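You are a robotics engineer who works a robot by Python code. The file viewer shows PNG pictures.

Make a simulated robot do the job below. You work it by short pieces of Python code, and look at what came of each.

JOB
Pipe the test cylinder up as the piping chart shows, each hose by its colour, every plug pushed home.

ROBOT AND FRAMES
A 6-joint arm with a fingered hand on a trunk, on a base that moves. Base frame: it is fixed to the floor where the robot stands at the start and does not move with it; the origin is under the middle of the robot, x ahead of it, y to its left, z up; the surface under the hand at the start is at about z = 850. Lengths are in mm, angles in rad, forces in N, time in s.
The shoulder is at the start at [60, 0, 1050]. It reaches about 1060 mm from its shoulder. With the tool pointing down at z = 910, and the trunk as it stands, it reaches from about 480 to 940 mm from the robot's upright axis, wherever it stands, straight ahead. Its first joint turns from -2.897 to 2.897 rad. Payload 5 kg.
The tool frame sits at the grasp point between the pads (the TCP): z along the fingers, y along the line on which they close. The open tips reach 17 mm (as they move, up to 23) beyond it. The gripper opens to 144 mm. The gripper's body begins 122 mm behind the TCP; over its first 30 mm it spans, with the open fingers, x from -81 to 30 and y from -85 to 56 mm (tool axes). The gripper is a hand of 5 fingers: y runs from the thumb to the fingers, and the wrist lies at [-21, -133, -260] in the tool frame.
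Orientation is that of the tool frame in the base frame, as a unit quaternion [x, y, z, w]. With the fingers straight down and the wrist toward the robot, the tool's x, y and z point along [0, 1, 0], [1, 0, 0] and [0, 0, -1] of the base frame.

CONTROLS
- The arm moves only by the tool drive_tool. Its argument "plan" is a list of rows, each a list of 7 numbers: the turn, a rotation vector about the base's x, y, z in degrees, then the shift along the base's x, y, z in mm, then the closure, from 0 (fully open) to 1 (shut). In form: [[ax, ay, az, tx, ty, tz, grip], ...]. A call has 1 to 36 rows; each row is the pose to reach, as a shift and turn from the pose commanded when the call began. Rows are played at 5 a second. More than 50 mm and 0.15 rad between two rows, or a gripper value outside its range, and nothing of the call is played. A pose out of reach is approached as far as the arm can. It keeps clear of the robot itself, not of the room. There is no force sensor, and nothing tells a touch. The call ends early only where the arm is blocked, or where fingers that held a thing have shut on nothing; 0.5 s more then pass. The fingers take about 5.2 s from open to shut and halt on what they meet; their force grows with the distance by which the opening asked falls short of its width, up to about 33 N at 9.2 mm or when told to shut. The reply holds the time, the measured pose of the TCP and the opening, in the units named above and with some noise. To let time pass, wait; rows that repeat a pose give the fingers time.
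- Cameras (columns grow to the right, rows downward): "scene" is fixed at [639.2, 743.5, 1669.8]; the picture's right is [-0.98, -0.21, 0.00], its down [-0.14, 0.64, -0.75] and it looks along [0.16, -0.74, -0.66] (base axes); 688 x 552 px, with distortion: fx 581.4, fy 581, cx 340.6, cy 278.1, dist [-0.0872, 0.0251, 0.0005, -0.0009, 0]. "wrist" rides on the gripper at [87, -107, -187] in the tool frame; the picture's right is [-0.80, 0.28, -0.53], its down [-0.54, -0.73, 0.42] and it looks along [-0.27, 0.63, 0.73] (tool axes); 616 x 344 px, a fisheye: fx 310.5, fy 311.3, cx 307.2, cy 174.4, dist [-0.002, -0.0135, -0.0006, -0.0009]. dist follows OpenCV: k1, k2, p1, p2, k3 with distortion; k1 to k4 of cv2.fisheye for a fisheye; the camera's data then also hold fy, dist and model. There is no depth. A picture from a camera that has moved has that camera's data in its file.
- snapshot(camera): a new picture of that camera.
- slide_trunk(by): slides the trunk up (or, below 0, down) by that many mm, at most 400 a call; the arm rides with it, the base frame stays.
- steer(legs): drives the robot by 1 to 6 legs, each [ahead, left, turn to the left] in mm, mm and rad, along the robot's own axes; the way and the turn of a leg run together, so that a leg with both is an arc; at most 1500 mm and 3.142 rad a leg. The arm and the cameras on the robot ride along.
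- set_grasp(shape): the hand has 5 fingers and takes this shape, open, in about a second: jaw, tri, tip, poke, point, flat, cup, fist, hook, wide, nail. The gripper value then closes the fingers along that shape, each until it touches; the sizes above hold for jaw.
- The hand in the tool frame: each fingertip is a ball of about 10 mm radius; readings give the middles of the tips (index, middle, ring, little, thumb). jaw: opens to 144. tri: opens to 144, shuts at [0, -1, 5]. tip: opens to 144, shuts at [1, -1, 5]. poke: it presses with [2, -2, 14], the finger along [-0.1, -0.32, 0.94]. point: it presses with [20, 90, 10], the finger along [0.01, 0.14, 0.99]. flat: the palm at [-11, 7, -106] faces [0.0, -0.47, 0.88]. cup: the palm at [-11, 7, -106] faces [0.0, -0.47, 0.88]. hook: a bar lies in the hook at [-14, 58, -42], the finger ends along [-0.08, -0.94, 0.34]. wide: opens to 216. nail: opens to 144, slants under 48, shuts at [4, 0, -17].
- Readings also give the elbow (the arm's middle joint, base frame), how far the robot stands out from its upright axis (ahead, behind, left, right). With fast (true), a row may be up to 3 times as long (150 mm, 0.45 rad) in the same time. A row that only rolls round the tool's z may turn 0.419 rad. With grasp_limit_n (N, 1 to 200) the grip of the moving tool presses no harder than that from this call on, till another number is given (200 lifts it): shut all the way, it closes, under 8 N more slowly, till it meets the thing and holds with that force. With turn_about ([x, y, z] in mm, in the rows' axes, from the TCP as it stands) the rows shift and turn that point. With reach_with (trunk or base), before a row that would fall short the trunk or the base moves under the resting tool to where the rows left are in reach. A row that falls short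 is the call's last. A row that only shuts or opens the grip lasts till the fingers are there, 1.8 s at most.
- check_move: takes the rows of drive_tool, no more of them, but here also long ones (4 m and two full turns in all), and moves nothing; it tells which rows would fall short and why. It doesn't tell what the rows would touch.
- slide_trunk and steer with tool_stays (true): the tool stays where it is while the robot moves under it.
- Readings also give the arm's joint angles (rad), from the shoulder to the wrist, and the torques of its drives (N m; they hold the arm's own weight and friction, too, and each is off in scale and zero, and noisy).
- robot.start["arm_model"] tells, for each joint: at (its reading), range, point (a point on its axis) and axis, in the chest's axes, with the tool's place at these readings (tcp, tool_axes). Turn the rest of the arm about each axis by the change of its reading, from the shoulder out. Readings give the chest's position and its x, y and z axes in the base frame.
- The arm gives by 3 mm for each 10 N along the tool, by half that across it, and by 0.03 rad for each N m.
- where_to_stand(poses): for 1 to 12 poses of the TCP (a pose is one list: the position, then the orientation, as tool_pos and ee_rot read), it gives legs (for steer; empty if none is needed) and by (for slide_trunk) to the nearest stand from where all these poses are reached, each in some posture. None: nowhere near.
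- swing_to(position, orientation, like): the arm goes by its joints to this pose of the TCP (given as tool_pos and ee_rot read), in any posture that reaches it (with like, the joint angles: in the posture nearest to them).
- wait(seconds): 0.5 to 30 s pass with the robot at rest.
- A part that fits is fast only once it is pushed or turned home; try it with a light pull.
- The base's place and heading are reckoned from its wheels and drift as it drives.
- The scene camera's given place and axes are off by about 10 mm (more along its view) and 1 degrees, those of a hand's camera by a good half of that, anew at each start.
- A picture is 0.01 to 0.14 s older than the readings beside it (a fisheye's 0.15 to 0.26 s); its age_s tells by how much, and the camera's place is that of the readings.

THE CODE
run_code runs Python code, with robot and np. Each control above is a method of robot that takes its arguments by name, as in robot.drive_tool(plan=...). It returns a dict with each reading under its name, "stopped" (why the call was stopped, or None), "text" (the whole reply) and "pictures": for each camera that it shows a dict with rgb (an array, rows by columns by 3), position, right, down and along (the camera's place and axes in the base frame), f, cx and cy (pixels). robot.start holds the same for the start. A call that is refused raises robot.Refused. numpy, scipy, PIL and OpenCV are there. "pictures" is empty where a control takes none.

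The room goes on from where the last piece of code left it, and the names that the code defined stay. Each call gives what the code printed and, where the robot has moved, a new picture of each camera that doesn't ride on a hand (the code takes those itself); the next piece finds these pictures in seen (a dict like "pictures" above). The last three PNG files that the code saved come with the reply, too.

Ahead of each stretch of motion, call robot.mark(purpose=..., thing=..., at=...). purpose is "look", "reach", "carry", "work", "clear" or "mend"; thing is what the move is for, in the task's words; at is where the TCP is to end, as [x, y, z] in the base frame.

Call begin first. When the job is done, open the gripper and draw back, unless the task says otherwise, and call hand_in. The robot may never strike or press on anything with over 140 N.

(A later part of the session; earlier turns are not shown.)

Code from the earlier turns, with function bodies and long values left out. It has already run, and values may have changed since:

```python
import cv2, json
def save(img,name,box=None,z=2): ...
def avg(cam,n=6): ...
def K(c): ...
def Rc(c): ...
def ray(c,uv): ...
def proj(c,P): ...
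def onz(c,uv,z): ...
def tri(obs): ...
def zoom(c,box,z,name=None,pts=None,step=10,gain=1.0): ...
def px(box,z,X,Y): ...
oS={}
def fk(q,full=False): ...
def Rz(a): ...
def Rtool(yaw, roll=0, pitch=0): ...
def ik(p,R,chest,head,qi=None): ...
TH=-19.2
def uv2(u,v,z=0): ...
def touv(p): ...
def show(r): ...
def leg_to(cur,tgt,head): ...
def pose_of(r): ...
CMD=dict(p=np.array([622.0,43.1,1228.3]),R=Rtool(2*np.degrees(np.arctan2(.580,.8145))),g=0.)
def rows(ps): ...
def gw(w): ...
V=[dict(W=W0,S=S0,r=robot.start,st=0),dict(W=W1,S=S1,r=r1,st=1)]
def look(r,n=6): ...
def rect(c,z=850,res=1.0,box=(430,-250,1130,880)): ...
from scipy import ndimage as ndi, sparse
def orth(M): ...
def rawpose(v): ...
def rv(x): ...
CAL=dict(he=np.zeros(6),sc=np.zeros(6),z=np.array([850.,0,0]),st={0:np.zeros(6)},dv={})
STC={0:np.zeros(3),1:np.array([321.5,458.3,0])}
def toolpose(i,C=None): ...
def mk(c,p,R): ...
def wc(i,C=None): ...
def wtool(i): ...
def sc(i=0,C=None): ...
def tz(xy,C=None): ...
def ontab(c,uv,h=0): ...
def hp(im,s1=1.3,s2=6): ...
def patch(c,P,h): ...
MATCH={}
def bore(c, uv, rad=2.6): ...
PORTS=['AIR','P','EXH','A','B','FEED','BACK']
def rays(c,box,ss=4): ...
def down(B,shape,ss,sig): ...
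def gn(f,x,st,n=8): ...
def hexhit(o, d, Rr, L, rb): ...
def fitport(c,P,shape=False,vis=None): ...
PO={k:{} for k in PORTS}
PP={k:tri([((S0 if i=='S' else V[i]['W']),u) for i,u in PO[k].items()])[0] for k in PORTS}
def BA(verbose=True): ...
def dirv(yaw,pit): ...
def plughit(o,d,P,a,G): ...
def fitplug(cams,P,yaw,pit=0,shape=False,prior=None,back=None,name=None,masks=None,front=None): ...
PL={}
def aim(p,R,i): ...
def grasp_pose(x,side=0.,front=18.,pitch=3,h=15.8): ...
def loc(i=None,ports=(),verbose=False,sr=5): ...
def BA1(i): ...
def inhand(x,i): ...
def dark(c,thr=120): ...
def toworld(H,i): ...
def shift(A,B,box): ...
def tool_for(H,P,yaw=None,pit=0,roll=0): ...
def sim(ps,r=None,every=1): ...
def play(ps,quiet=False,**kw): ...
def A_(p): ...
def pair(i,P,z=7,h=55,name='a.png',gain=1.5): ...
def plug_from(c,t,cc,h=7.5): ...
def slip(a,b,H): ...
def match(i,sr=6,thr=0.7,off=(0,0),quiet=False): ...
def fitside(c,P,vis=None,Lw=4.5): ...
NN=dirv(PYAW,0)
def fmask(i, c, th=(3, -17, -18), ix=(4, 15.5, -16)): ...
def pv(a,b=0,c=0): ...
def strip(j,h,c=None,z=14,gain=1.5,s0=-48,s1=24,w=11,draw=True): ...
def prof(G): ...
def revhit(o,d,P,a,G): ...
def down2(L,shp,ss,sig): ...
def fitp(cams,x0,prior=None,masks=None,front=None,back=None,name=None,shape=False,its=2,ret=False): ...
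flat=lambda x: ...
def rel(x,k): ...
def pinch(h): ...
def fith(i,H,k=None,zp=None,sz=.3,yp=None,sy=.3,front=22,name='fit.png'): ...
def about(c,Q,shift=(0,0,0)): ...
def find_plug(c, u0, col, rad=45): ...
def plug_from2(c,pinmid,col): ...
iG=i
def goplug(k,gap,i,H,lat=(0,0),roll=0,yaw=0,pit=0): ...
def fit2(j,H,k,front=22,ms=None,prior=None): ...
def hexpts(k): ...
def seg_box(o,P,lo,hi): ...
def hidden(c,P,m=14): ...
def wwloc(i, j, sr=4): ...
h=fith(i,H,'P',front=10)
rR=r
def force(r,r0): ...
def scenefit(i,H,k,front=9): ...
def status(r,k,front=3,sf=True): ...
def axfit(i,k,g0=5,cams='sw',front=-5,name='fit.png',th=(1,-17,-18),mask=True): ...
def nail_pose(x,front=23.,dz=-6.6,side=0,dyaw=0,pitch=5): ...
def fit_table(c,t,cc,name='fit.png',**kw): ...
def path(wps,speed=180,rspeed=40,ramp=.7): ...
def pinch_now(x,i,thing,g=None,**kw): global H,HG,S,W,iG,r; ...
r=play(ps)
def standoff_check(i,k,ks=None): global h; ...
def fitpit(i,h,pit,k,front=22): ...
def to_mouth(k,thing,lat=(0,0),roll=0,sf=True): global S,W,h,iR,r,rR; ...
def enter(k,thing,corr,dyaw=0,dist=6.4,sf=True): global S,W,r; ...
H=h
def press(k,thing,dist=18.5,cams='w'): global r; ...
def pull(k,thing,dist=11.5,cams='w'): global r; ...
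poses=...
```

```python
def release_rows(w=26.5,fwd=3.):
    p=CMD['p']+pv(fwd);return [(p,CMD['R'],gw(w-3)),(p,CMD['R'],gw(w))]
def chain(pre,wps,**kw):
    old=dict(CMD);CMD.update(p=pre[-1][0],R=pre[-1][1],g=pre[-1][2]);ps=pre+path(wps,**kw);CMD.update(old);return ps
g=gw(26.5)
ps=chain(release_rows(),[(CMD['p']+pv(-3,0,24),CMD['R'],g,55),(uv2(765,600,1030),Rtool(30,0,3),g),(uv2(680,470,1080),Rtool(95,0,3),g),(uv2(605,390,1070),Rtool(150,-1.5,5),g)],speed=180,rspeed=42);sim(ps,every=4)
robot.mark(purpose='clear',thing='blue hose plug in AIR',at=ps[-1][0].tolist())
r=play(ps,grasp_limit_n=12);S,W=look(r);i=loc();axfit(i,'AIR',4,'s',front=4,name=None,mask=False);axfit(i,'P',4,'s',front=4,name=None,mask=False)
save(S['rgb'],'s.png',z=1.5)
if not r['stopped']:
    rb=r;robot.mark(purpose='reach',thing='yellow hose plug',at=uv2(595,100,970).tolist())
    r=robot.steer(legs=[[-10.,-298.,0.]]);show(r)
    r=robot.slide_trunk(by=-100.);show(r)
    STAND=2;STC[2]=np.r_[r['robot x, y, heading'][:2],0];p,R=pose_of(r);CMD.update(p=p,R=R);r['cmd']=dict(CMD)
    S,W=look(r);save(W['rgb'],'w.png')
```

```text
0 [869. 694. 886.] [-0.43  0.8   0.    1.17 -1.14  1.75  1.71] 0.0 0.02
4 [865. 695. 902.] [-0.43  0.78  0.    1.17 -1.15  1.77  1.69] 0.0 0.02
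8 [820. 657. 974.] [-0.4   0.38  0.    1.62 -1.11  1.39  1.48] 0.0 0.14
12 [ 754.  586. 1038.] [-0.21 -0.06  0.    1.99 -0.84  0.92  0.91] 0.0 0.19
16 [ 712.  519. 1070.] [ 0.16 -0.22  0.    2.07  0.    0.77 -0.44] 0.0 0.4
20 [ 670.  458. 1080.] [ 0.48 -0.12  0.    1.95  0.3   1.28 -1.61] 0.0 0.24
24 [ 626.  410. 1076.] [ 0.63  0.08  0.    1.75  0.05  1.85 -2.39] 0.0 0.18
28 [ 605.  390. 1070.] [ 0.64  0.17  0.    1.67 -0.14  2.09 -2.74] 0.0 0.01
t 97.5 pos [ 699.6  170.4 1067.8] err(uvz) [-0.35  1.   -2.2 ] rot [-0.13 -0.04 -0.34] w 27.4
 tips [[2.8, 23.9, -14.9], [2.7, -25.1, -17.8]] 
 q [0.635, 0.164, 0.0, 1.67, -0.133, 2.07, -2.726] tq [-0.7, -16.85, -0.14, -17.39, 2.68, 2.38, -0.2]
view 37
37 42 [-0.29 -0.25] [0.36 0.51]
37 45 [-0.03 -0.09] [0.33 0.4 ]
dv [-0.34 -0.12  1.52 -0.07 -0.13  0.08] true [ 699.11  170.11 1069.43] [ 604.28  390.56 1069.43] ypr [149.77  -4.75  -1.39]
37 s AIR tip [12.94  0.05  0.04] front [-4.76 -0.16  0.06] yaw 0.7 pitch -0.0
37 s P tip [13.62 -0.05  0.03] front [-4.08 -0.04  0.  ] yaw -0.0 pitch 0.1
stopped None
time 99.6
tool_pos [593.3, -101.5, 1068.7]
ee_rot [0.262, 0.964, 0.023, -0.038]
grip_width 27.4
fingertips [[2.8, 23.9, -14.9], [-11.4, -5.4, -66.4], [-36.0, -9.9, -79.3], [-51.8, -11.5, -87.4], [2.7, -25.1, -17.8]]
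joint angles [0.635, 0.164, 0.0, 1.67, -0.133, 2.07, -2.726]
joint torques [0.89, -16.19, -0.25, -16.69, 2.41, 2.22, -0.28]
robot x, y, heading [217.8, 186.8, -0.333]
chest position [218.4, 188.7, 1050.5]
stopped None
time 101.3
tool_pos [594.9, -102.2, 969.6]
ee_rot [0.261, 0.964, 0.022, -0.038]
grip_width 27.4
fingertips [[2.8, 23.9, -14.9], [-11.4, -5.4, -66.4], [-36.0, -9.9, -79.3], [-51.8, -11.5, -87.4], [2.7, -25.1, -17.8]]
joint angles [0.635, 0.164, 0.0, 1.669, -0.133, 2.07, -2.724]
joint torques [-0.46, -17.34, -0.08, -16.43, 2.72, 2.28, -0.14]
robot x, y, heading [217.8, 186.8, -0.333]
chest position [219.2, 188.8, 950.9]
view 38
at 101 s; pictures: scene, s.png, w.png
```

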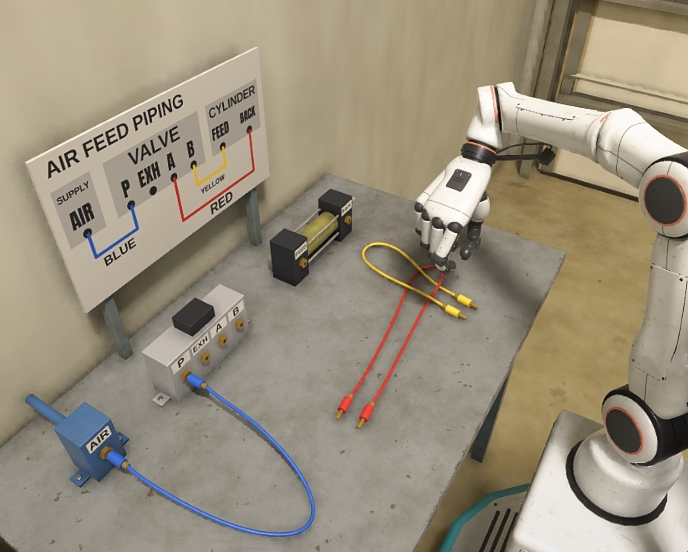

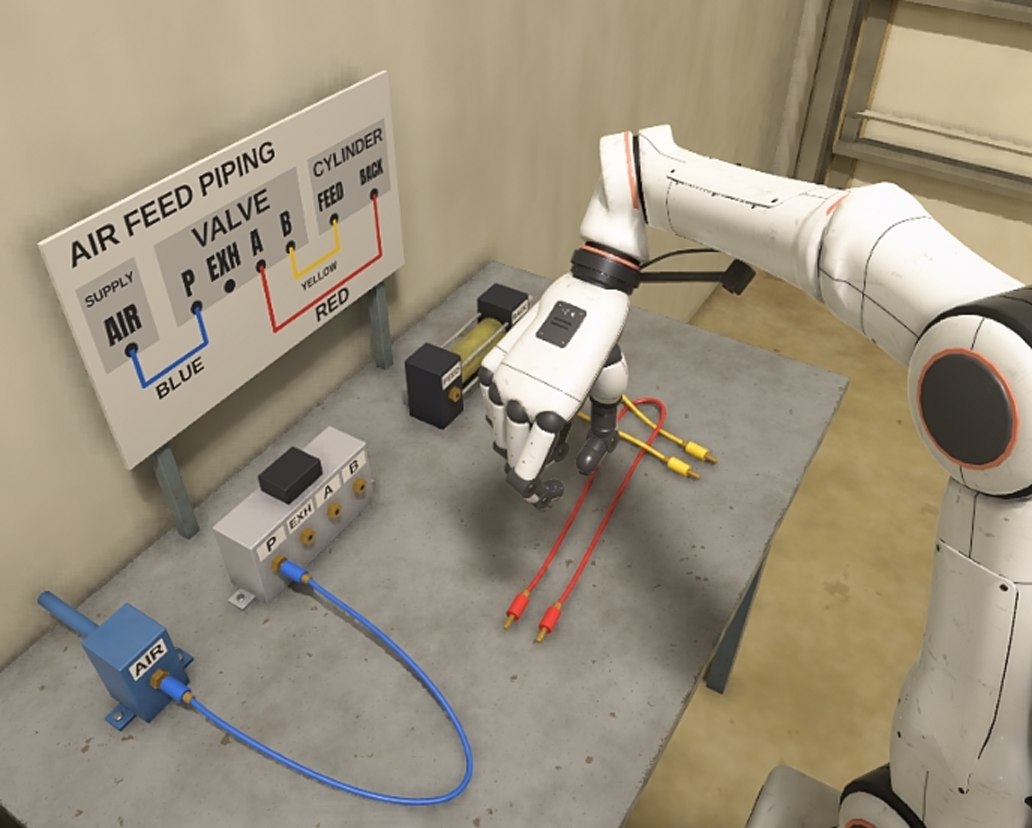

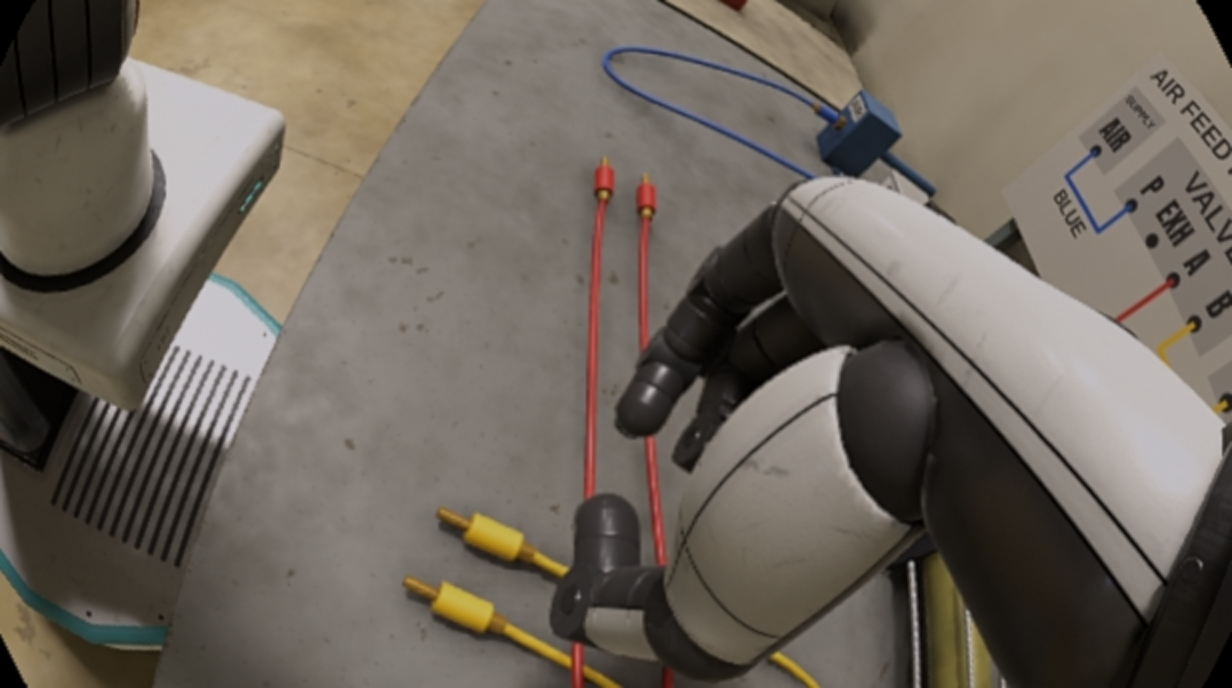

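```python
i=38;CAL['st'][2]=np.zeros(6);match(i,14,.7)
PO['AIR'][32]=np.array([210.42,180.43])
for j in list(MATCH):
    if j not in (0,1,2,3,4,5,8,9,12,13,21,22,23,30,31,32,33,37,38): MATCH.pop(j)
olddv=dict(CAL['dv'])
BA(False);match(i,3,.7);BA(False)
for j in olddv: CAL['dv'].setdefault(j,olddv[j])
for k in ['Y1','Y2']:
    PL[k]=fitp([sc(i),wc(i)],PL[k],prior=flat,name='fit.png');print(k,PL[k],touv(PL[k][:3]))
print(toolpose(i))
```

```text
38 66 [1.75 5.4 ] [0.63 0.36]
he [-2.27  1.01 -1.24 -0.14 -0.    0.29] [0.41 0.4  0.52 0.06 0.05 0.07]
z [849.77   0.85  -0.59] [0.46 0.57 0.6 ] st {0: array([ 1.94, -8.21,  0.04,  0.01, -0.01,  0.69]), 2: array([-1.19, -4.33, -0.01,  0.  , -0.01, -0.16])}
rms px [0.1  0.11 0.11 0.1  0.09 0.1  0.09 0.08 0.11 0.14 0.11 0.13 0.12 0.11 0.14 0.29 0.23 0.18 0.22] bore 0.18 0.98
dv last 38 [-0.01 -0.03 -0.02 -0.03 -0.13  0.  ]
AIR [1075.36  362.31  899.88] [896.39 695.8  899.88] [0.44 0.47 0.53]
P [1015.09  195.06  899.73] [894.48 518.04 899.73] [0.32 0.37 0.52]
EXH [998.86 149.57 900.31] [894.11 469.74 900.31] [0.32 0.38 0.53]
A [982.48 104.81 900.47] [893.36 422.08 900.47] [0.33 0.37 0.52]
B [966.61  59.54 900.37] [893.26 374.12 900.37] [0.35 0.39 0.53]
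FEED [ 896.78 -136.18  899.41] [891.68 166.32 899.41] [0.57 0.5  0.65]
BACK [ 835.37 -305.01  900.34] [889.21 -13.32 900.34] [0.77 0.66 0.71]
38 66 [-0.03  0.02] [0.29 0.28]
he [-2.27  1.01 -1.24 -0.14 -0.    0.29] [0.41 0.4  0.52 0.06 0.05 0.07]
z [849.77   0.85  -0.6 ] [0.46 0.57 0.6 ] st {0: array([ 1.94, -8.2 ,  0.05,  0.01, -0.01,  0.69]), 2: array([-1.18, -4.33, -0.02,  0.  , -0.01, -0.16])}
rms px [0.1  0.11 0.11 0.1  0.09 0.1  0.09 0.08 0.11 0.14 0.11 0.13 0.12 0.11 0.14 0.29 0.23 0.18 0.12] bore 0.18 0.98
dv last 38 [-0.01 -0.03 -0.05 -0.02 -0.13  0.  ]
AIR [1075.36  362.31  899.88] [896.39 695.8  899.88] [0.44 0.47 0.53]
P [1015.09  195.06  899.74] [894.48 518.04 899.74] [0.32 0.37 0.52]
EXH [998.86 149.57 900.31] [894.11 469.74 900.31] [0.32 0.38 0.53]
A [982.47 104.81 900.47] [893.36 422.08 900.47] [0.33 0.37 0.52]
B [966.61  59.54 900.38] [893.26 374.12 900.38] [0.35 0.39 0.53]
FEED [ 896.78 -136.18  899.42] [891.68 166.31 899.42] [0.57 0.5  0.65]
BACK [ 835.37 -305.02  900.35] [889.21 -13.33 900.35] [0.77 0.66 0.71]
Y1 [572.54 -95.62 857.69 151.33  -0.02] [572.14  97.98 857.69]
Y2 [ 550.87 -130.65  857.69  149.52   -0.01] [563.19  57.78 857.69]
(array([ 592.65, -107.98,  969.76]), array([[-0.86,  0.51, -0.06],
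       [ 0.5 ,  0.86,  0.06],
       [ 0.08,  0.02, -1.  ]]))
at 101 s; pictures: fit.png
```

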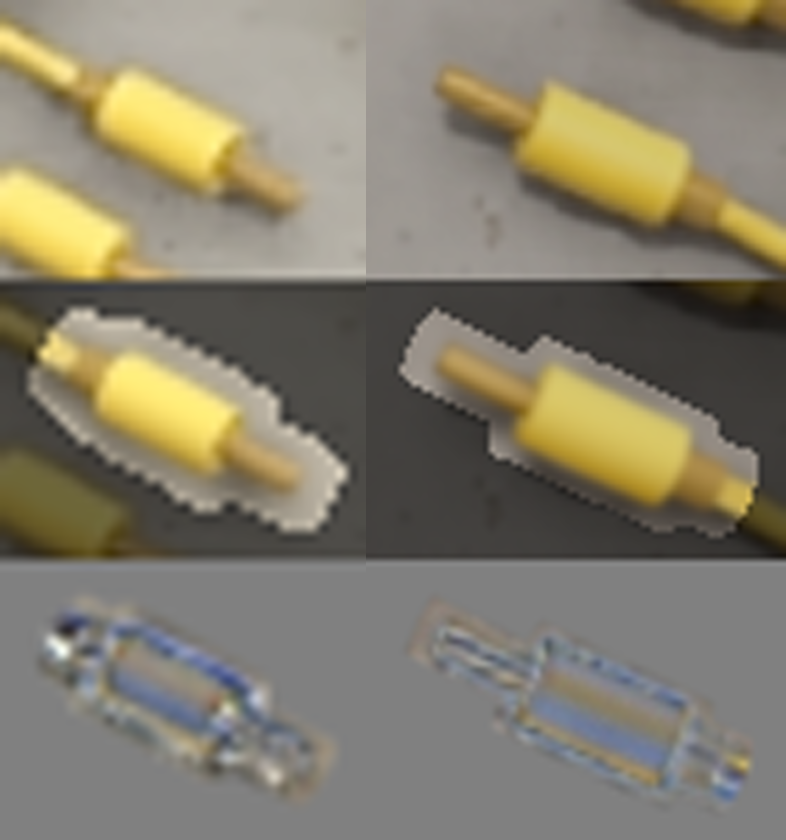

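```python
Pm=np.array([PP[k] for k in PORTS]);dl=np.linalg.svd(Pm-Pm.mean(0))[2][0];dl*=np.sign(dl[1]);PYAW=np.degrees(np.arctan2(dl[1],dl[0]))-90;print(PYAW);NN=dirv(PYAW,0)
x=PL['Y1'];g=gw(23)
def NP(s,dz,dy,i,x,**kw):
    p,R=nail_pose(x,side=s,dyaw=dy,**kw);return aim(p+[0,0,dz],R,i)
wp=[NP(1,35,0,i,x)+(g,110),NP(5,12.3,0,i,x)+(g,50),NP(22,11,-5,i,x)+(g,35),NP(32,6,-9,i,x)+(g,30),NP(38,2.3,-11,i,x)+(g,20)]
robot.mark(purpose='reach',thing='yellow hose plug',at=wp[-1][0].tolist())
r=play(path(wp,ramp=.5));S,W=look(r);i=loc();pair(i,toolpose(i)[0]+[0,0,14])
def hand_plug(i,h0=np.array([22,-2,-11,0,5.])):
    best=None
    c=wc(i);m=fmask(i,c,th=tuple(np.array(V[i]['r']['fingertips'][4])*[0,1,0]+[3,0,-18]))
    hs=cv2.cvtColor(c['rgb'],cv2.COLOR_RGB2HSV).astype(int);k=(hs[...,1]>105)&(hs[...,2]>40);l,n=ndi.label(k);u=proj(c,toworld(h0,i)[:3]-6*dirv(toworld(h0,i)[3],0))[0]
    Y,X=np.nonzero(k);j=np.argmin(np.hypot(X-u[0],Y-u[1]));Y,X=np.nonzero(l==l[Y[j],X[j]]);kk=np.hypot(X-u[0],Y-u[1])<50
    P=np.array([ontab(c,(a,b),8) for a,b in zip(X[kk][::3],Y[kk][::3])]);d=np.linalg.svd(P-P.mean(0),full_matrices=False)[2][0];d*=np.sign(d@toolpose(i)[1][:,0]);s=(P-P.mean(0))@d
    t=P[s>s.max()-5].mean(0)+2*d;x=np.r_[t-17.7*d,np.degrees(np.arctan2(d[1],d[0])),0]
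    x=fitplug([c],x[:3],x[3],0,prior=flat,masks=[m]);x=fitp([c],x,prior=flat,masks=[m],name='fit.png');print('plug',x,'in hand',inhand(x,i));return x
xw=hand_plug(i)
```

```text
-19.751457635196374
t 104.8 pos [611.1 -67.7 844.8] err(uvz) [-0.59 -1.4  -0.29] rot [ 0.09 -0.07 -0.11] w 24.4
 tips [[3.6, 22.1, -15.4], [3.3, -22.8, -18.3]] 
 q [0.595, 0.182, 0.0, 1.97, 0.192, 1.573, -2.515] tq [0.29, -17.28, -0.37, -14.74, 2.55, 2.1, -0.23]
view 39
39 41 [ 1.88 -0.09] [0.81 0.48]
39 50 [0.02 0.01] [0.31 0.24]
dv [-0.13  1.01 -0.6  -0.06 -0.06  0.53] true [608.96 -72.2  844.31] [598.83 132.08 844.31] ypr [140.72  -5.13  -1.62]
plug [594.93 -64.85 857.67 135.37  -0.  ] in hand [ 16.65  -2.85 -12.01   5.23   5.26]
at 105 s; pictures: scene, a.png, fit.png
```

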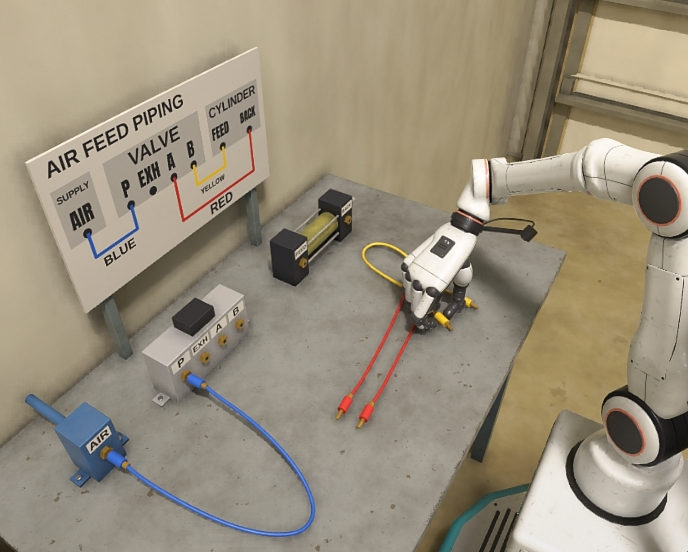

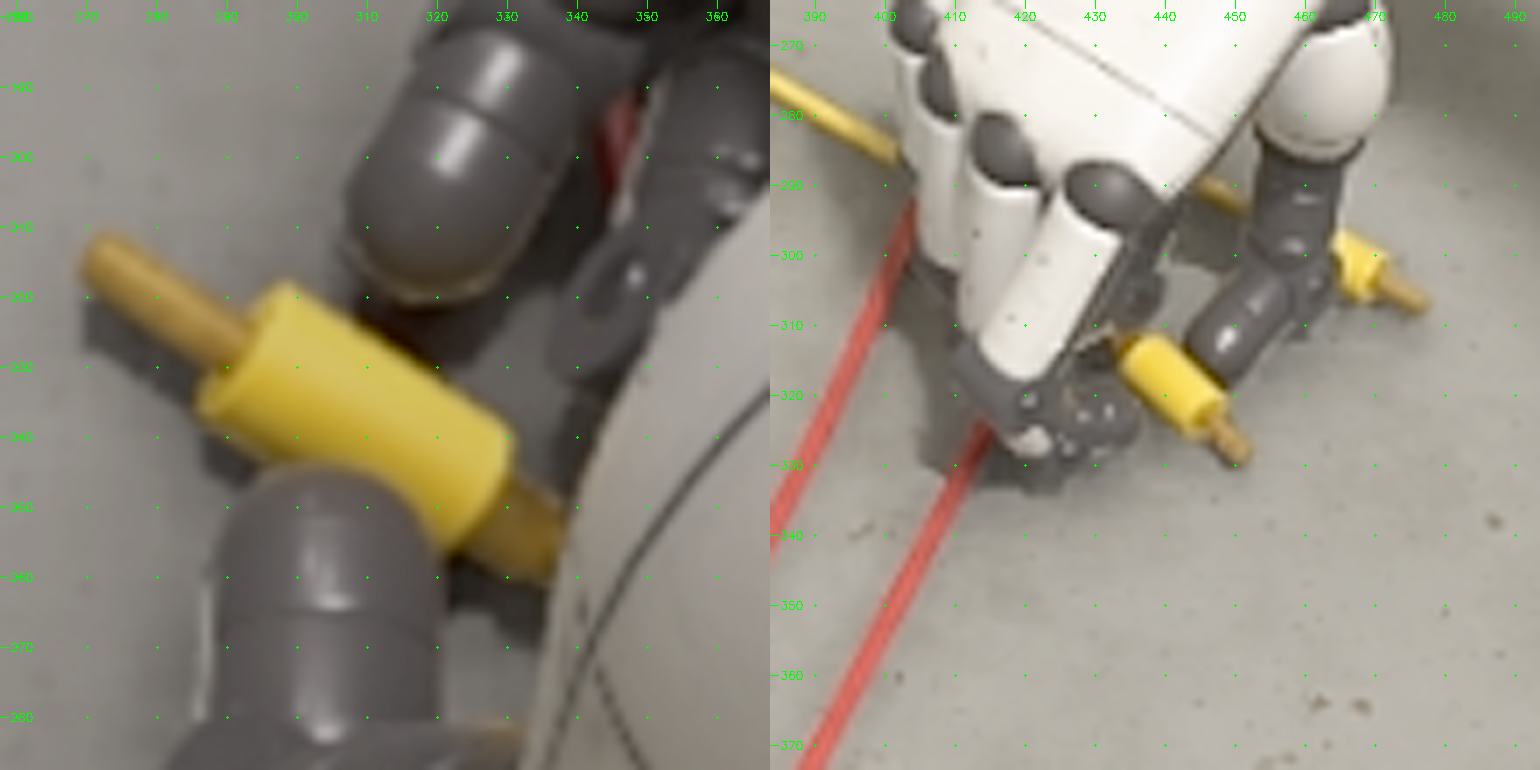

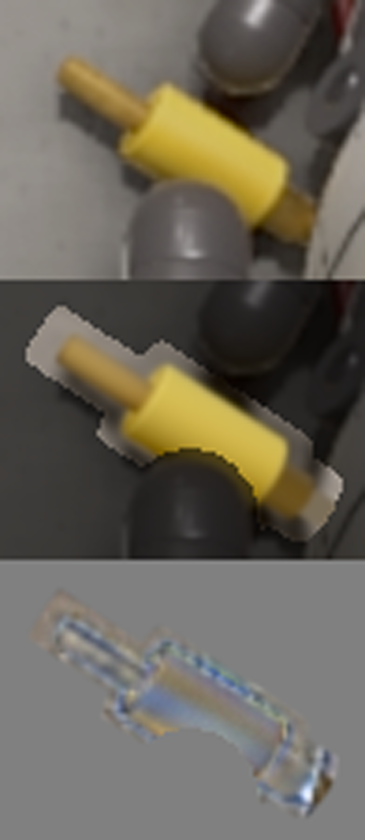

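```python
p,R=toolpose(i);print('red in tool',R.T@(ontab(wc(i),(345,200),3)-p))
i=pinch_now(xw,i,'yellow hose plug',front=22.,dyaw=1.)
```

```text
red in tool [-20.11  46.96  -9.02]
t 107.0 pos [612.5 -73.8 842.9] err(uvz) [-0.48 -0.9  -0.84] rot [ 0.13 -0.    0.27] w 11.7
 tips [[4.1, 14.0, -15.8], [3.8, -17.0, -19.1]] 
 q [0.609, 0.175, 0.0, 1.984, 0.227, 1.529, -2.464] tq [-0.73, -16.4, -0.42, -14.69, 2.49, 2.09, -0.3]
view 40
40 53 [ 0.02 -0.84] [0.31 0.24]
40 54 [ 0.03 -0.  ] [0.3  0.23]
dv [ 0.08  0.82 -0.02  0.02 -0.    0.05] true [610.48 -78.56 842.94] [602.35 126.58 842.94] ypr [136.29  -5.14  -1.44]
[594.34 -64.93 857.67 137.69   0.  ] [ 22.32  -0.98 -12.81  -1.53   5.1 ] [  3.5   -0.48 -14.5 ]
at 107 s; pictures: scene, fit.png, a.png
```

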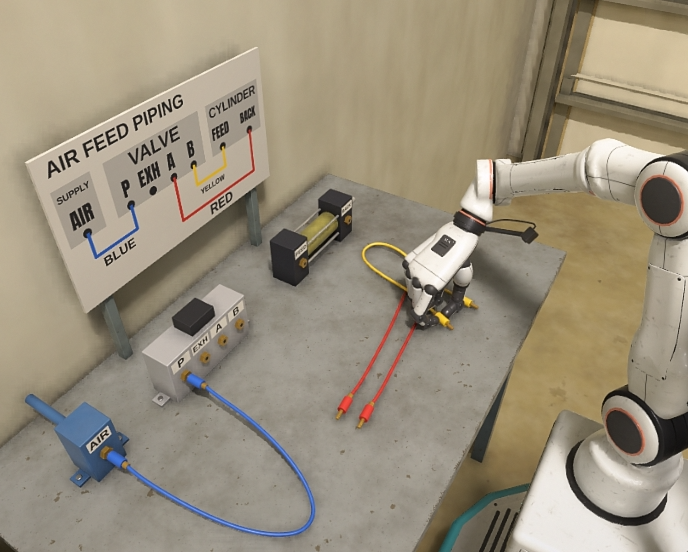

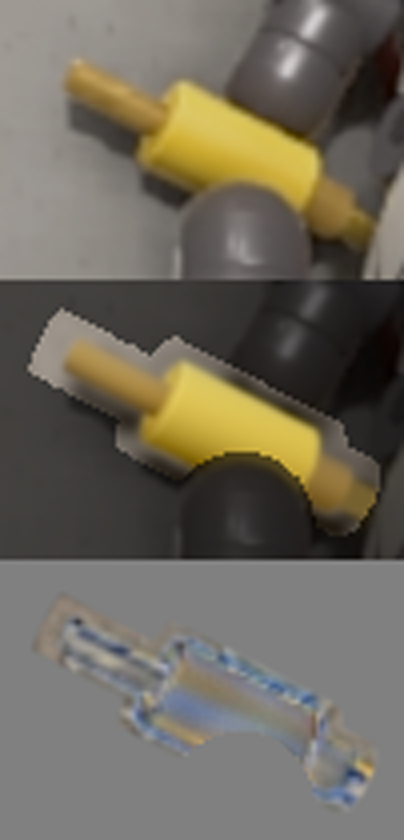

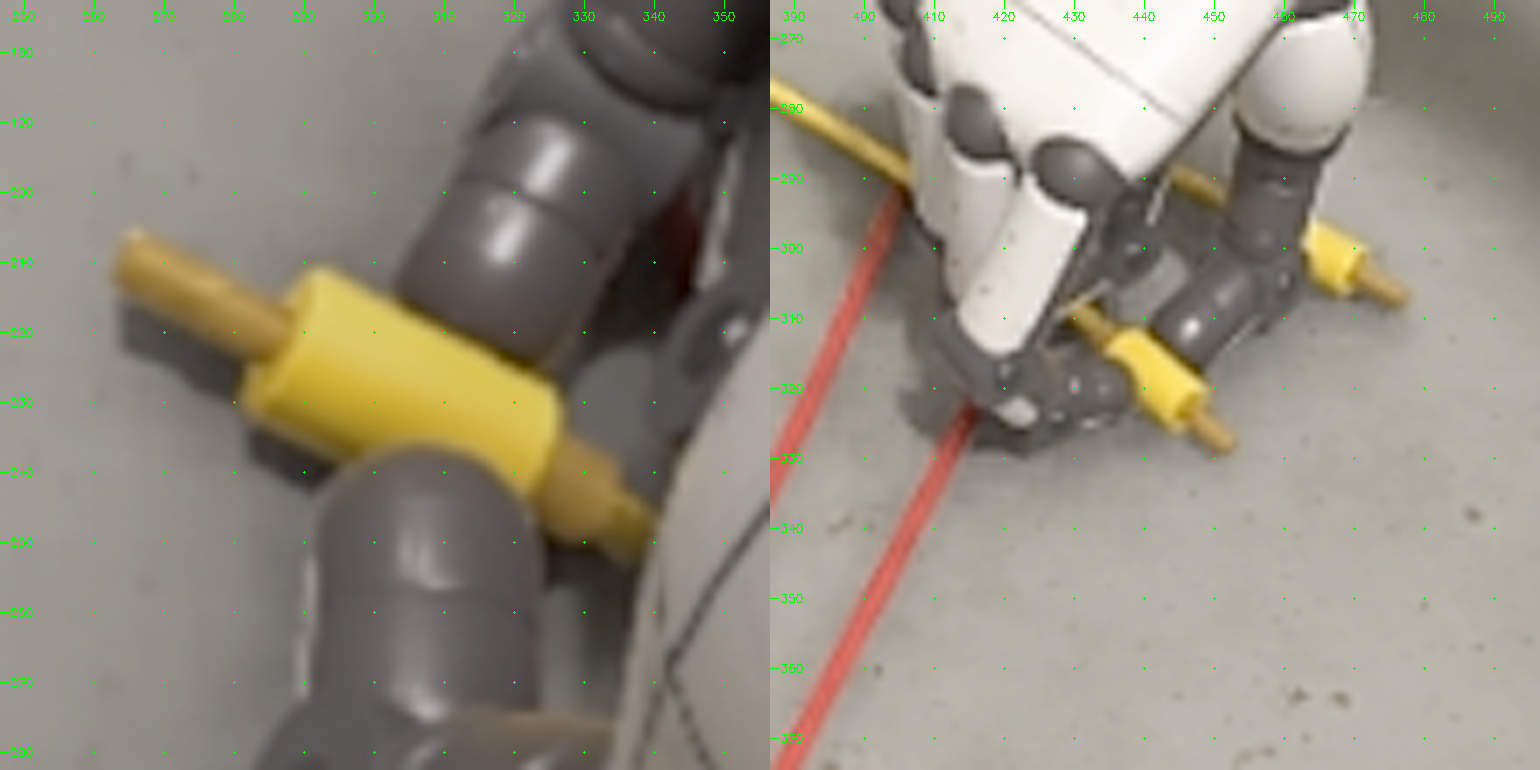

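```python
Hx=H+[0,-.6,-.3,-1.5,-1.]
p,R=goplug('FEED',58,i,Hx)
ps=path([(CMD['p']+uv2(0,4,18),CMD['R'],1.,40),(uv2(640,215,925),Rtool(108,0,5),1.),(uv2(715,255,945),Rtool(60,0,5),1.),(uv2(778,210,925),Rtool(10,0,5),1.),(p,R,1.)],speed=140,rspeed=40);print(len(ps))
sim(ps,every=4)
robot.mark(purpose='carry',thing='yellow hose plug to port FEED',at=p.tolist())
r=play(ps);S,W=look(r);i=loc();slip(iG,i,H)
if not r['stopped']: standoff_check(i,'FEED',['FEED','BACK'])
```

```text
26
0 [603. 133. 844.] [ 0.61  0.17  0.    1.99  0.23  1.52 -2.46] 0.0 0.01
4 [609. 157. 883.] [ 0.57  0.04  0.    2.03  0.29  1.46 -2.24] 0.0 0.17
8 [659. 227. 933.] [ 0.33 -0.17  0.    2.12  0.4   1.01 -1.37] 0.0 0.22
12 [710. 253. 945.] [ 0.07 -0.19  0.    2.11 -0.09  0.67 -0.15] 0.0 0.35
16 [750. 238. 938.] [-0.08 -0.06  0.    2.   -0.79  0.86  0.9 ] 0.0 0.18
20 [789. 200. 917.] [-0.12  0.2   0.    1.75 -1.06  1.26  1.34] 0.0 0.11
24 [813. 173. 886.] [-0.09  0.43  0.    1.51 -1.13  1.56  1.5 ] 0.0 0.03
25 [813. 173. 886.] [-0.09  0.43  0.    1.51 -1.13  1.57  1.5 ] 0.0 0.01
t 112.6 pos [ 823.6 -104.6  884.4] err(uvz) [-0.95 -0.67 -1.14] rot [-0.2   0.13 -0.19] w 11.0
 tips [[3.6, 15.1, -15.9], [3.8, -17.0, -19.1]] 
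 q [-0.096, 0.431, 0.0, 1.511, -1.134, 1.571, 1.51] tq [-0.02, -22.53, -0.03, -17.8, -2.81, -0.52, -0.21]
view 41
41 39 [-0.14 -0.79] [0.42 0.51]
41 40 [-0.03  0.03] [0.4  0.41]
dv [ 0.04  0.48 -0.44 -0.08 -0.15 -0.05] true [ 821.83 -110.03  884.3 ] [812.3  166.36 884.3 ] ypr [-23.24  -4.05   0.15]
px shift tip/front/collar [[0.2, 1.8, 0.99], [1.7, 1.5, 0.83], [5.0, 4.8, 0.87]]
41 in hand [ 22.19  -1.5  -12.42  -2.03   5.5 ] pinch [  3.5   -0.84 -14.22]
FEED tip [-40.38  -0.99  -1.61] front [-58.07  -0.54  -1.16] yaw -1.4 pitch -1.4
hex FEED [210.59 182.83] offset [-0.3  -0.08  0.04] 1.3
hex BACK [287.1   46.71] offset [ 0.83 -0.64  1.02] 1.3
at 113 s; pictures: scene, b.png, c.png, a.png
```

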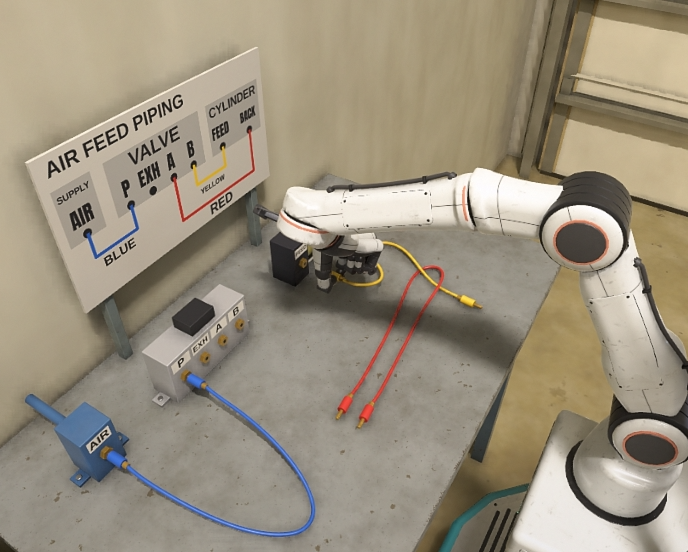

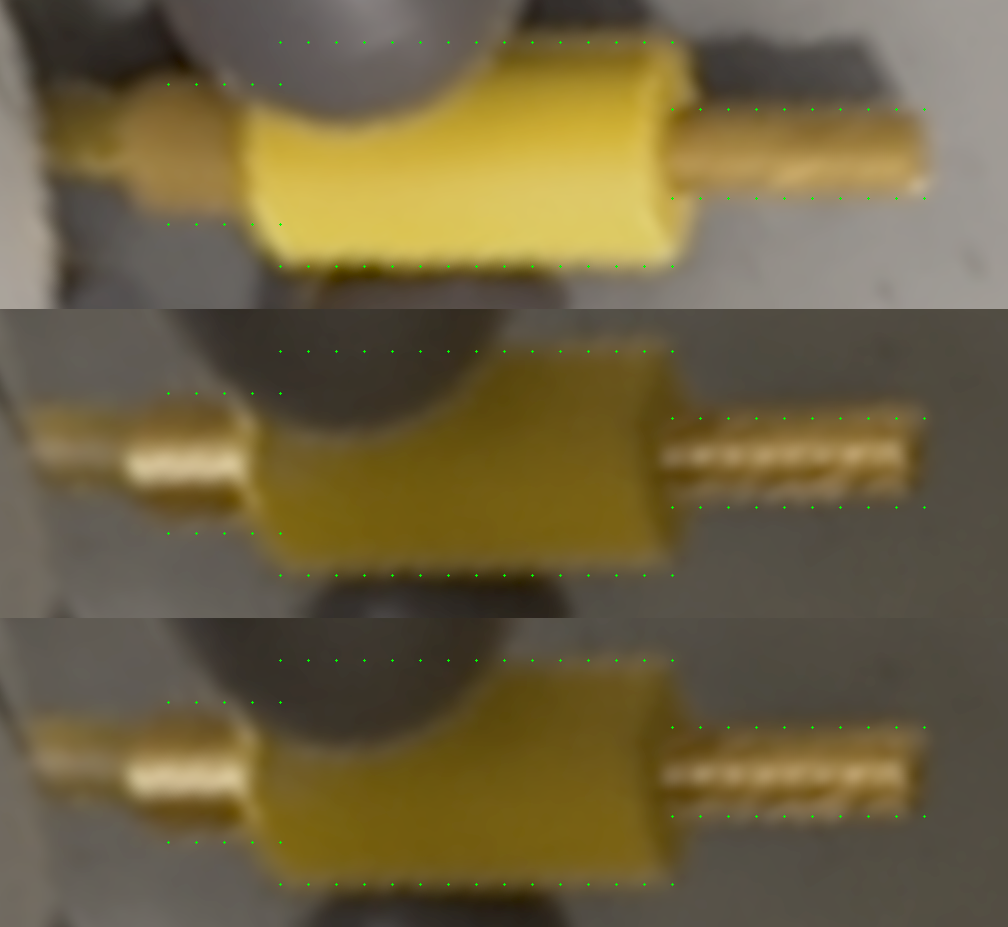

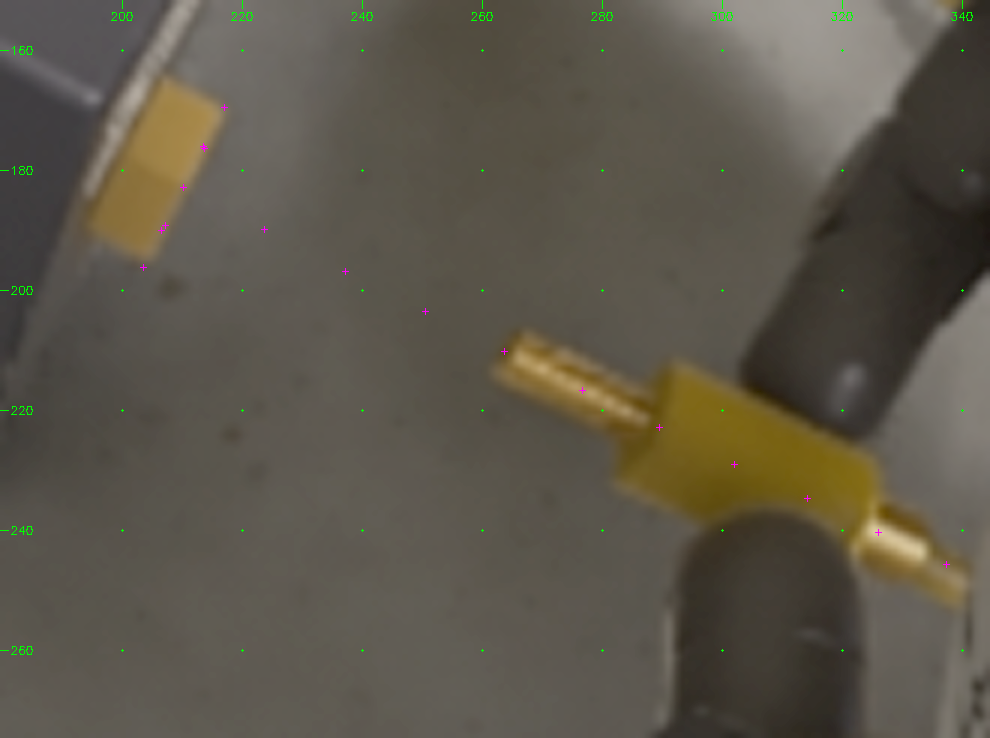

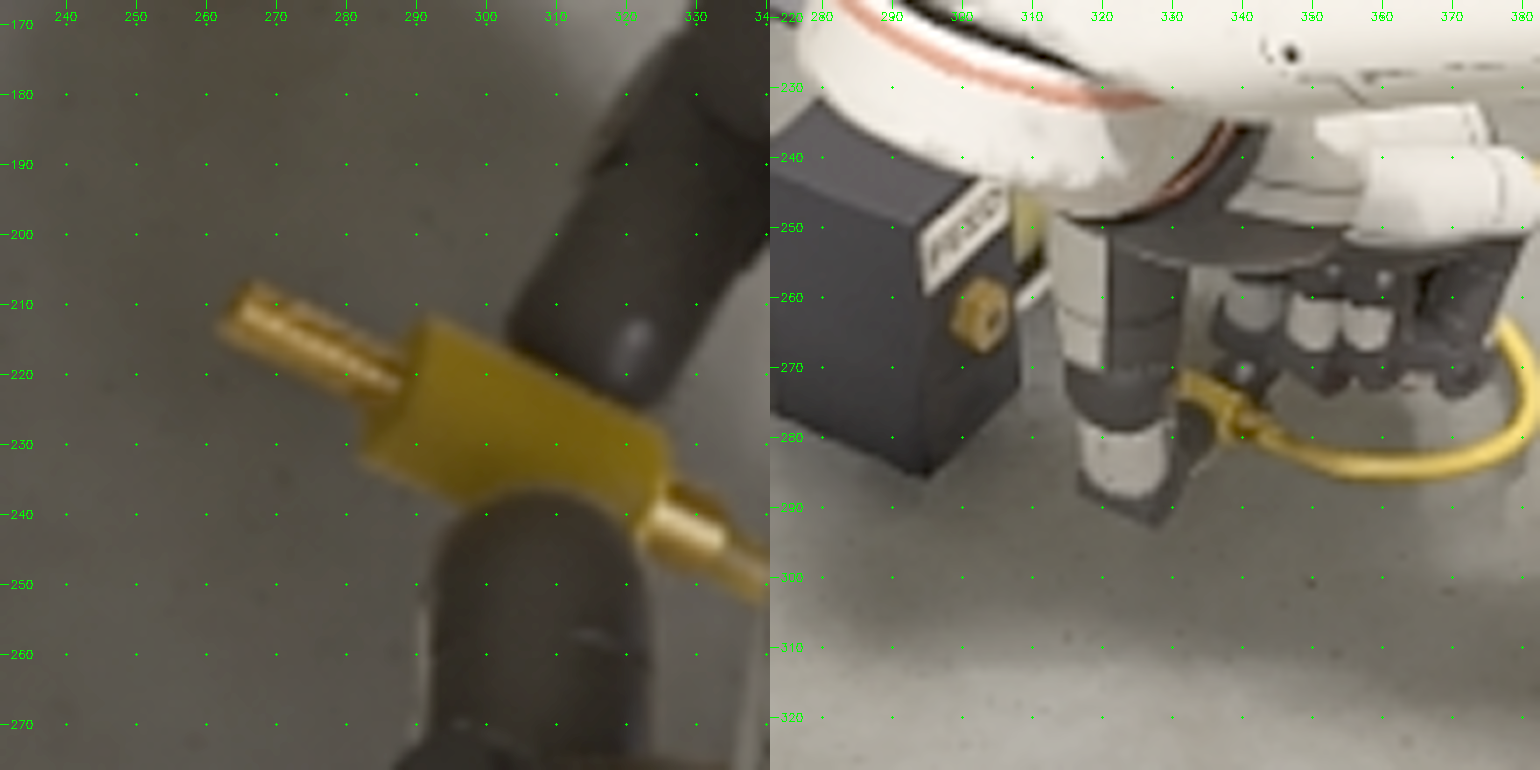

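```python
PP['FEED']=PP['FEED']+pv(0,.15,.4)
H=fitpit(i,h,5.3,'FEED');iS=i
i=to_mouth('FEED','yellow hose plug to port FEED',lat=(.3,-.6),sf=False)
```

```text
in hand [ 22.26  -1.66 -12.63  -2.15   5.29] [  3.5   -0.96 -14.37]
FEED tip [-40.32  -0.95  -1.72] front [-58.01  -0.54  -1.34] yaw -1.3 pitch -1.2
t 115.2 pos [ 860.7 -116.8  884.6] err(uvz) [ 0.77  0.03 -1.22] rot [-0.44  0.01  0.08] w 10.6
 tips [[4.7, 14.0, -15.9], [3.3, -17.8, -18.5]] 
 q [-0.091, 0.511, 0.0, 1.393, -1.14, 1.567, 1.477] tq [0.09, -24.62, -0.44, -17.23, -2.7, -0.74, -0.28]
view 42
42 18 [ 1.51 -0.35] [0.43 0.41]
42 21 [-0.09 -0.06] [0.43 0.4 ]
dv [-0.96  0.89  0.29 -0.04  0.05 -0.02] true [ 857.64 -121.99  885.12] [850.05 166.84 885.12] ypr [-21.63  -5.29  -0.02]
ww 52 med 0.082 dv [-1.12  0.55  0.11 -0.01  0.05 -0.  ] true-cmd [-0.39 -6.26 -0.88]
px shift tip/front/collar [[0.5, 0.6, 0.89], [0.0, 0.8, 0.95], [-1.1, -0.7, 0.97]]
FEED tip [-2.92  0.66 -0.25] front [-20.62   0.58  -0.25] yaw 0.3 pitch -0.0
in hand [ 22.8   -1.98 -12.58  -2.15   5.28] [  3.5   -1.26 -14.37]
FEED tip [-2.37  0.97 -0.25] front [-20.07   0.89  -0.24] yaw 0.3 pitch -0.0
at 115 s; pictures: scene, a.png, b.png
```

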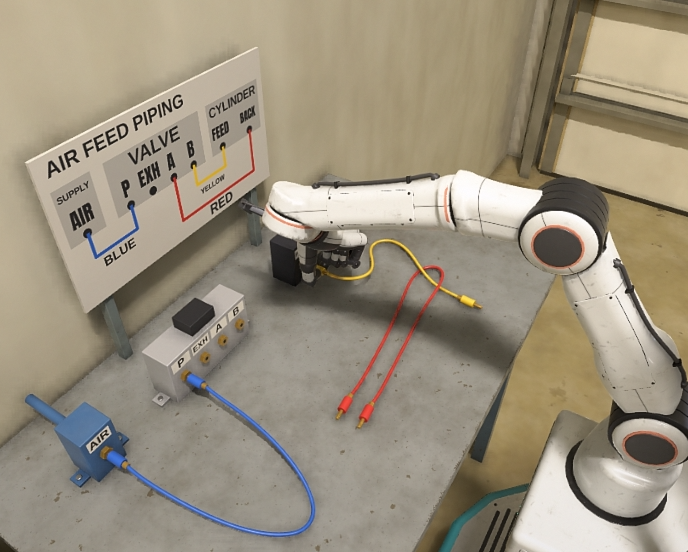

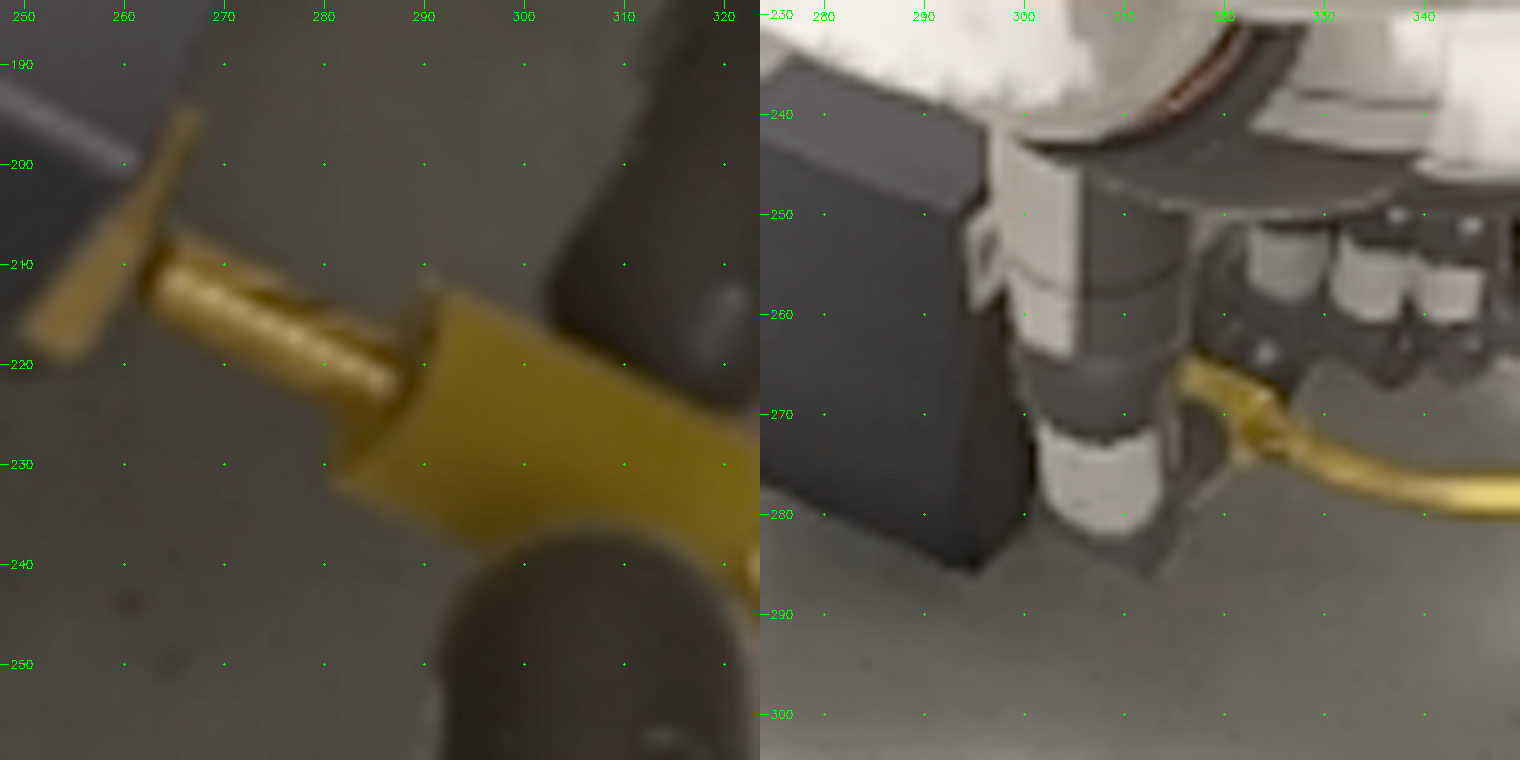

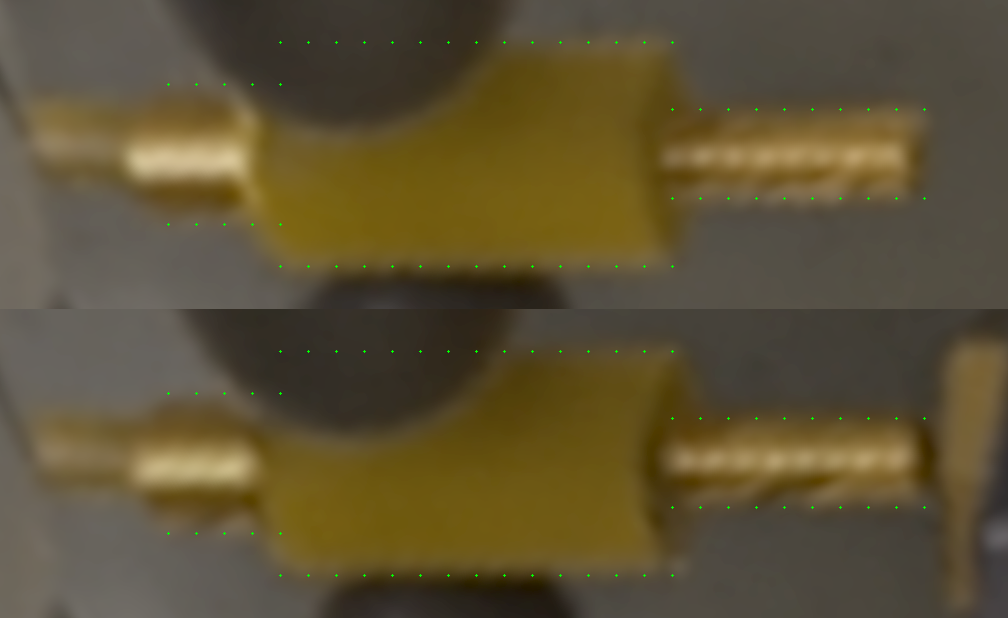

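```python
H=h
i=enter('FEED','yellow hose plug into port FEED',(-.9,.5),0,dist=6.,sf=False)
F=force(r,rR);hh=fitpit(i,H,H[4],'FEED',front=8)
if F[0]<2.5 and abs(hh[0]-H[0])<1.: i=press('FEED','yellow hose plug home in FEED',dist=18.)
```

```text
t 117.3 pos [ 865.8 -120.5  885.8] err(uvz) [ 0.81 -0.83 -0.52] rot [-0.44  0.01  0.08] w 10.6
 tips [[4.7, 14.0, -15.9], [3.3, -17.8, -18.5]] 
 q [-0.087, 0.527, 0.0, 1.365, -1.141, 1.574, 1.463] tq [0.02, -25.66, -0.1, -17.91, -2.93, -0.7, -0.29]
view 43
ww 67 med 0.082 dv [-1.28  0.76 -0.78  0.01  0.08  0.02] true-cmd [-0.48 -7.13 -1.2 ]
px shift tip/front/collar [[5.0, 3.5, 0.68], [-0.1, 0.0, 0.99], [0.0, -0.1, 0.99]]
push force (in,left,up) [-0.6  0.1  1.8]
FEED tip [ 3.55 -0.78 -0.11] front [-14.15  -0.87  -0.09] yaw 0.3 pitch -0.1
push force (in,left,up) [-0.6  0.1  1.8]
in hand [ 22.76  -2.09 -12.61  -2.9    5.26] [  3.5   -1.12 -14.39]
FEED tip [ 3.52 -0.43 -0.08] front [-14.18  -0.76  -0.07] yaw 1.1 pitch -0.0
t 119.3 pos [ 877.2 -124.9  886.6] err(uvz) [-4.98 -1.06  0.28] rot [-0.35 -0.23 -0.36] w 9.4
 tips [[3.7, 14.3, -15.8], [-0.4, -15.4, -19.1]] 
 q [-0.086, 0.571, 0.0, 1.3, -1.145, 1.597, 1.447] tq [-0.83, -25.29, 0.05, -24.76, -4.88, -5.64, 0.78]
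view 44
ww 63 med 0.12 dv [-1.09  1.26 -0.78 -0.03  0.02  0.04] true-cmd [-6.6  -6.77 -0.47]
px shift tip/front/collar [[5.0, -5.0, 0.32], [1.2, -1.7, 0.42], [3.0, 0.0, 0.98]]
push force (in,left,up) [23.9 -2.4  0.1]
FEED tip [15.36 -0.73  0.85] front [-2.34 -0.69  0.77] yaw -0.1 pitch 0.3
44 w FEED tip [13.    0.15  0.05] front [-4.68 -0.49  0.15] yaw 2.1 pitch -0.3
at 119 s; pictures: scene, b.png, a.png, fit.png
```

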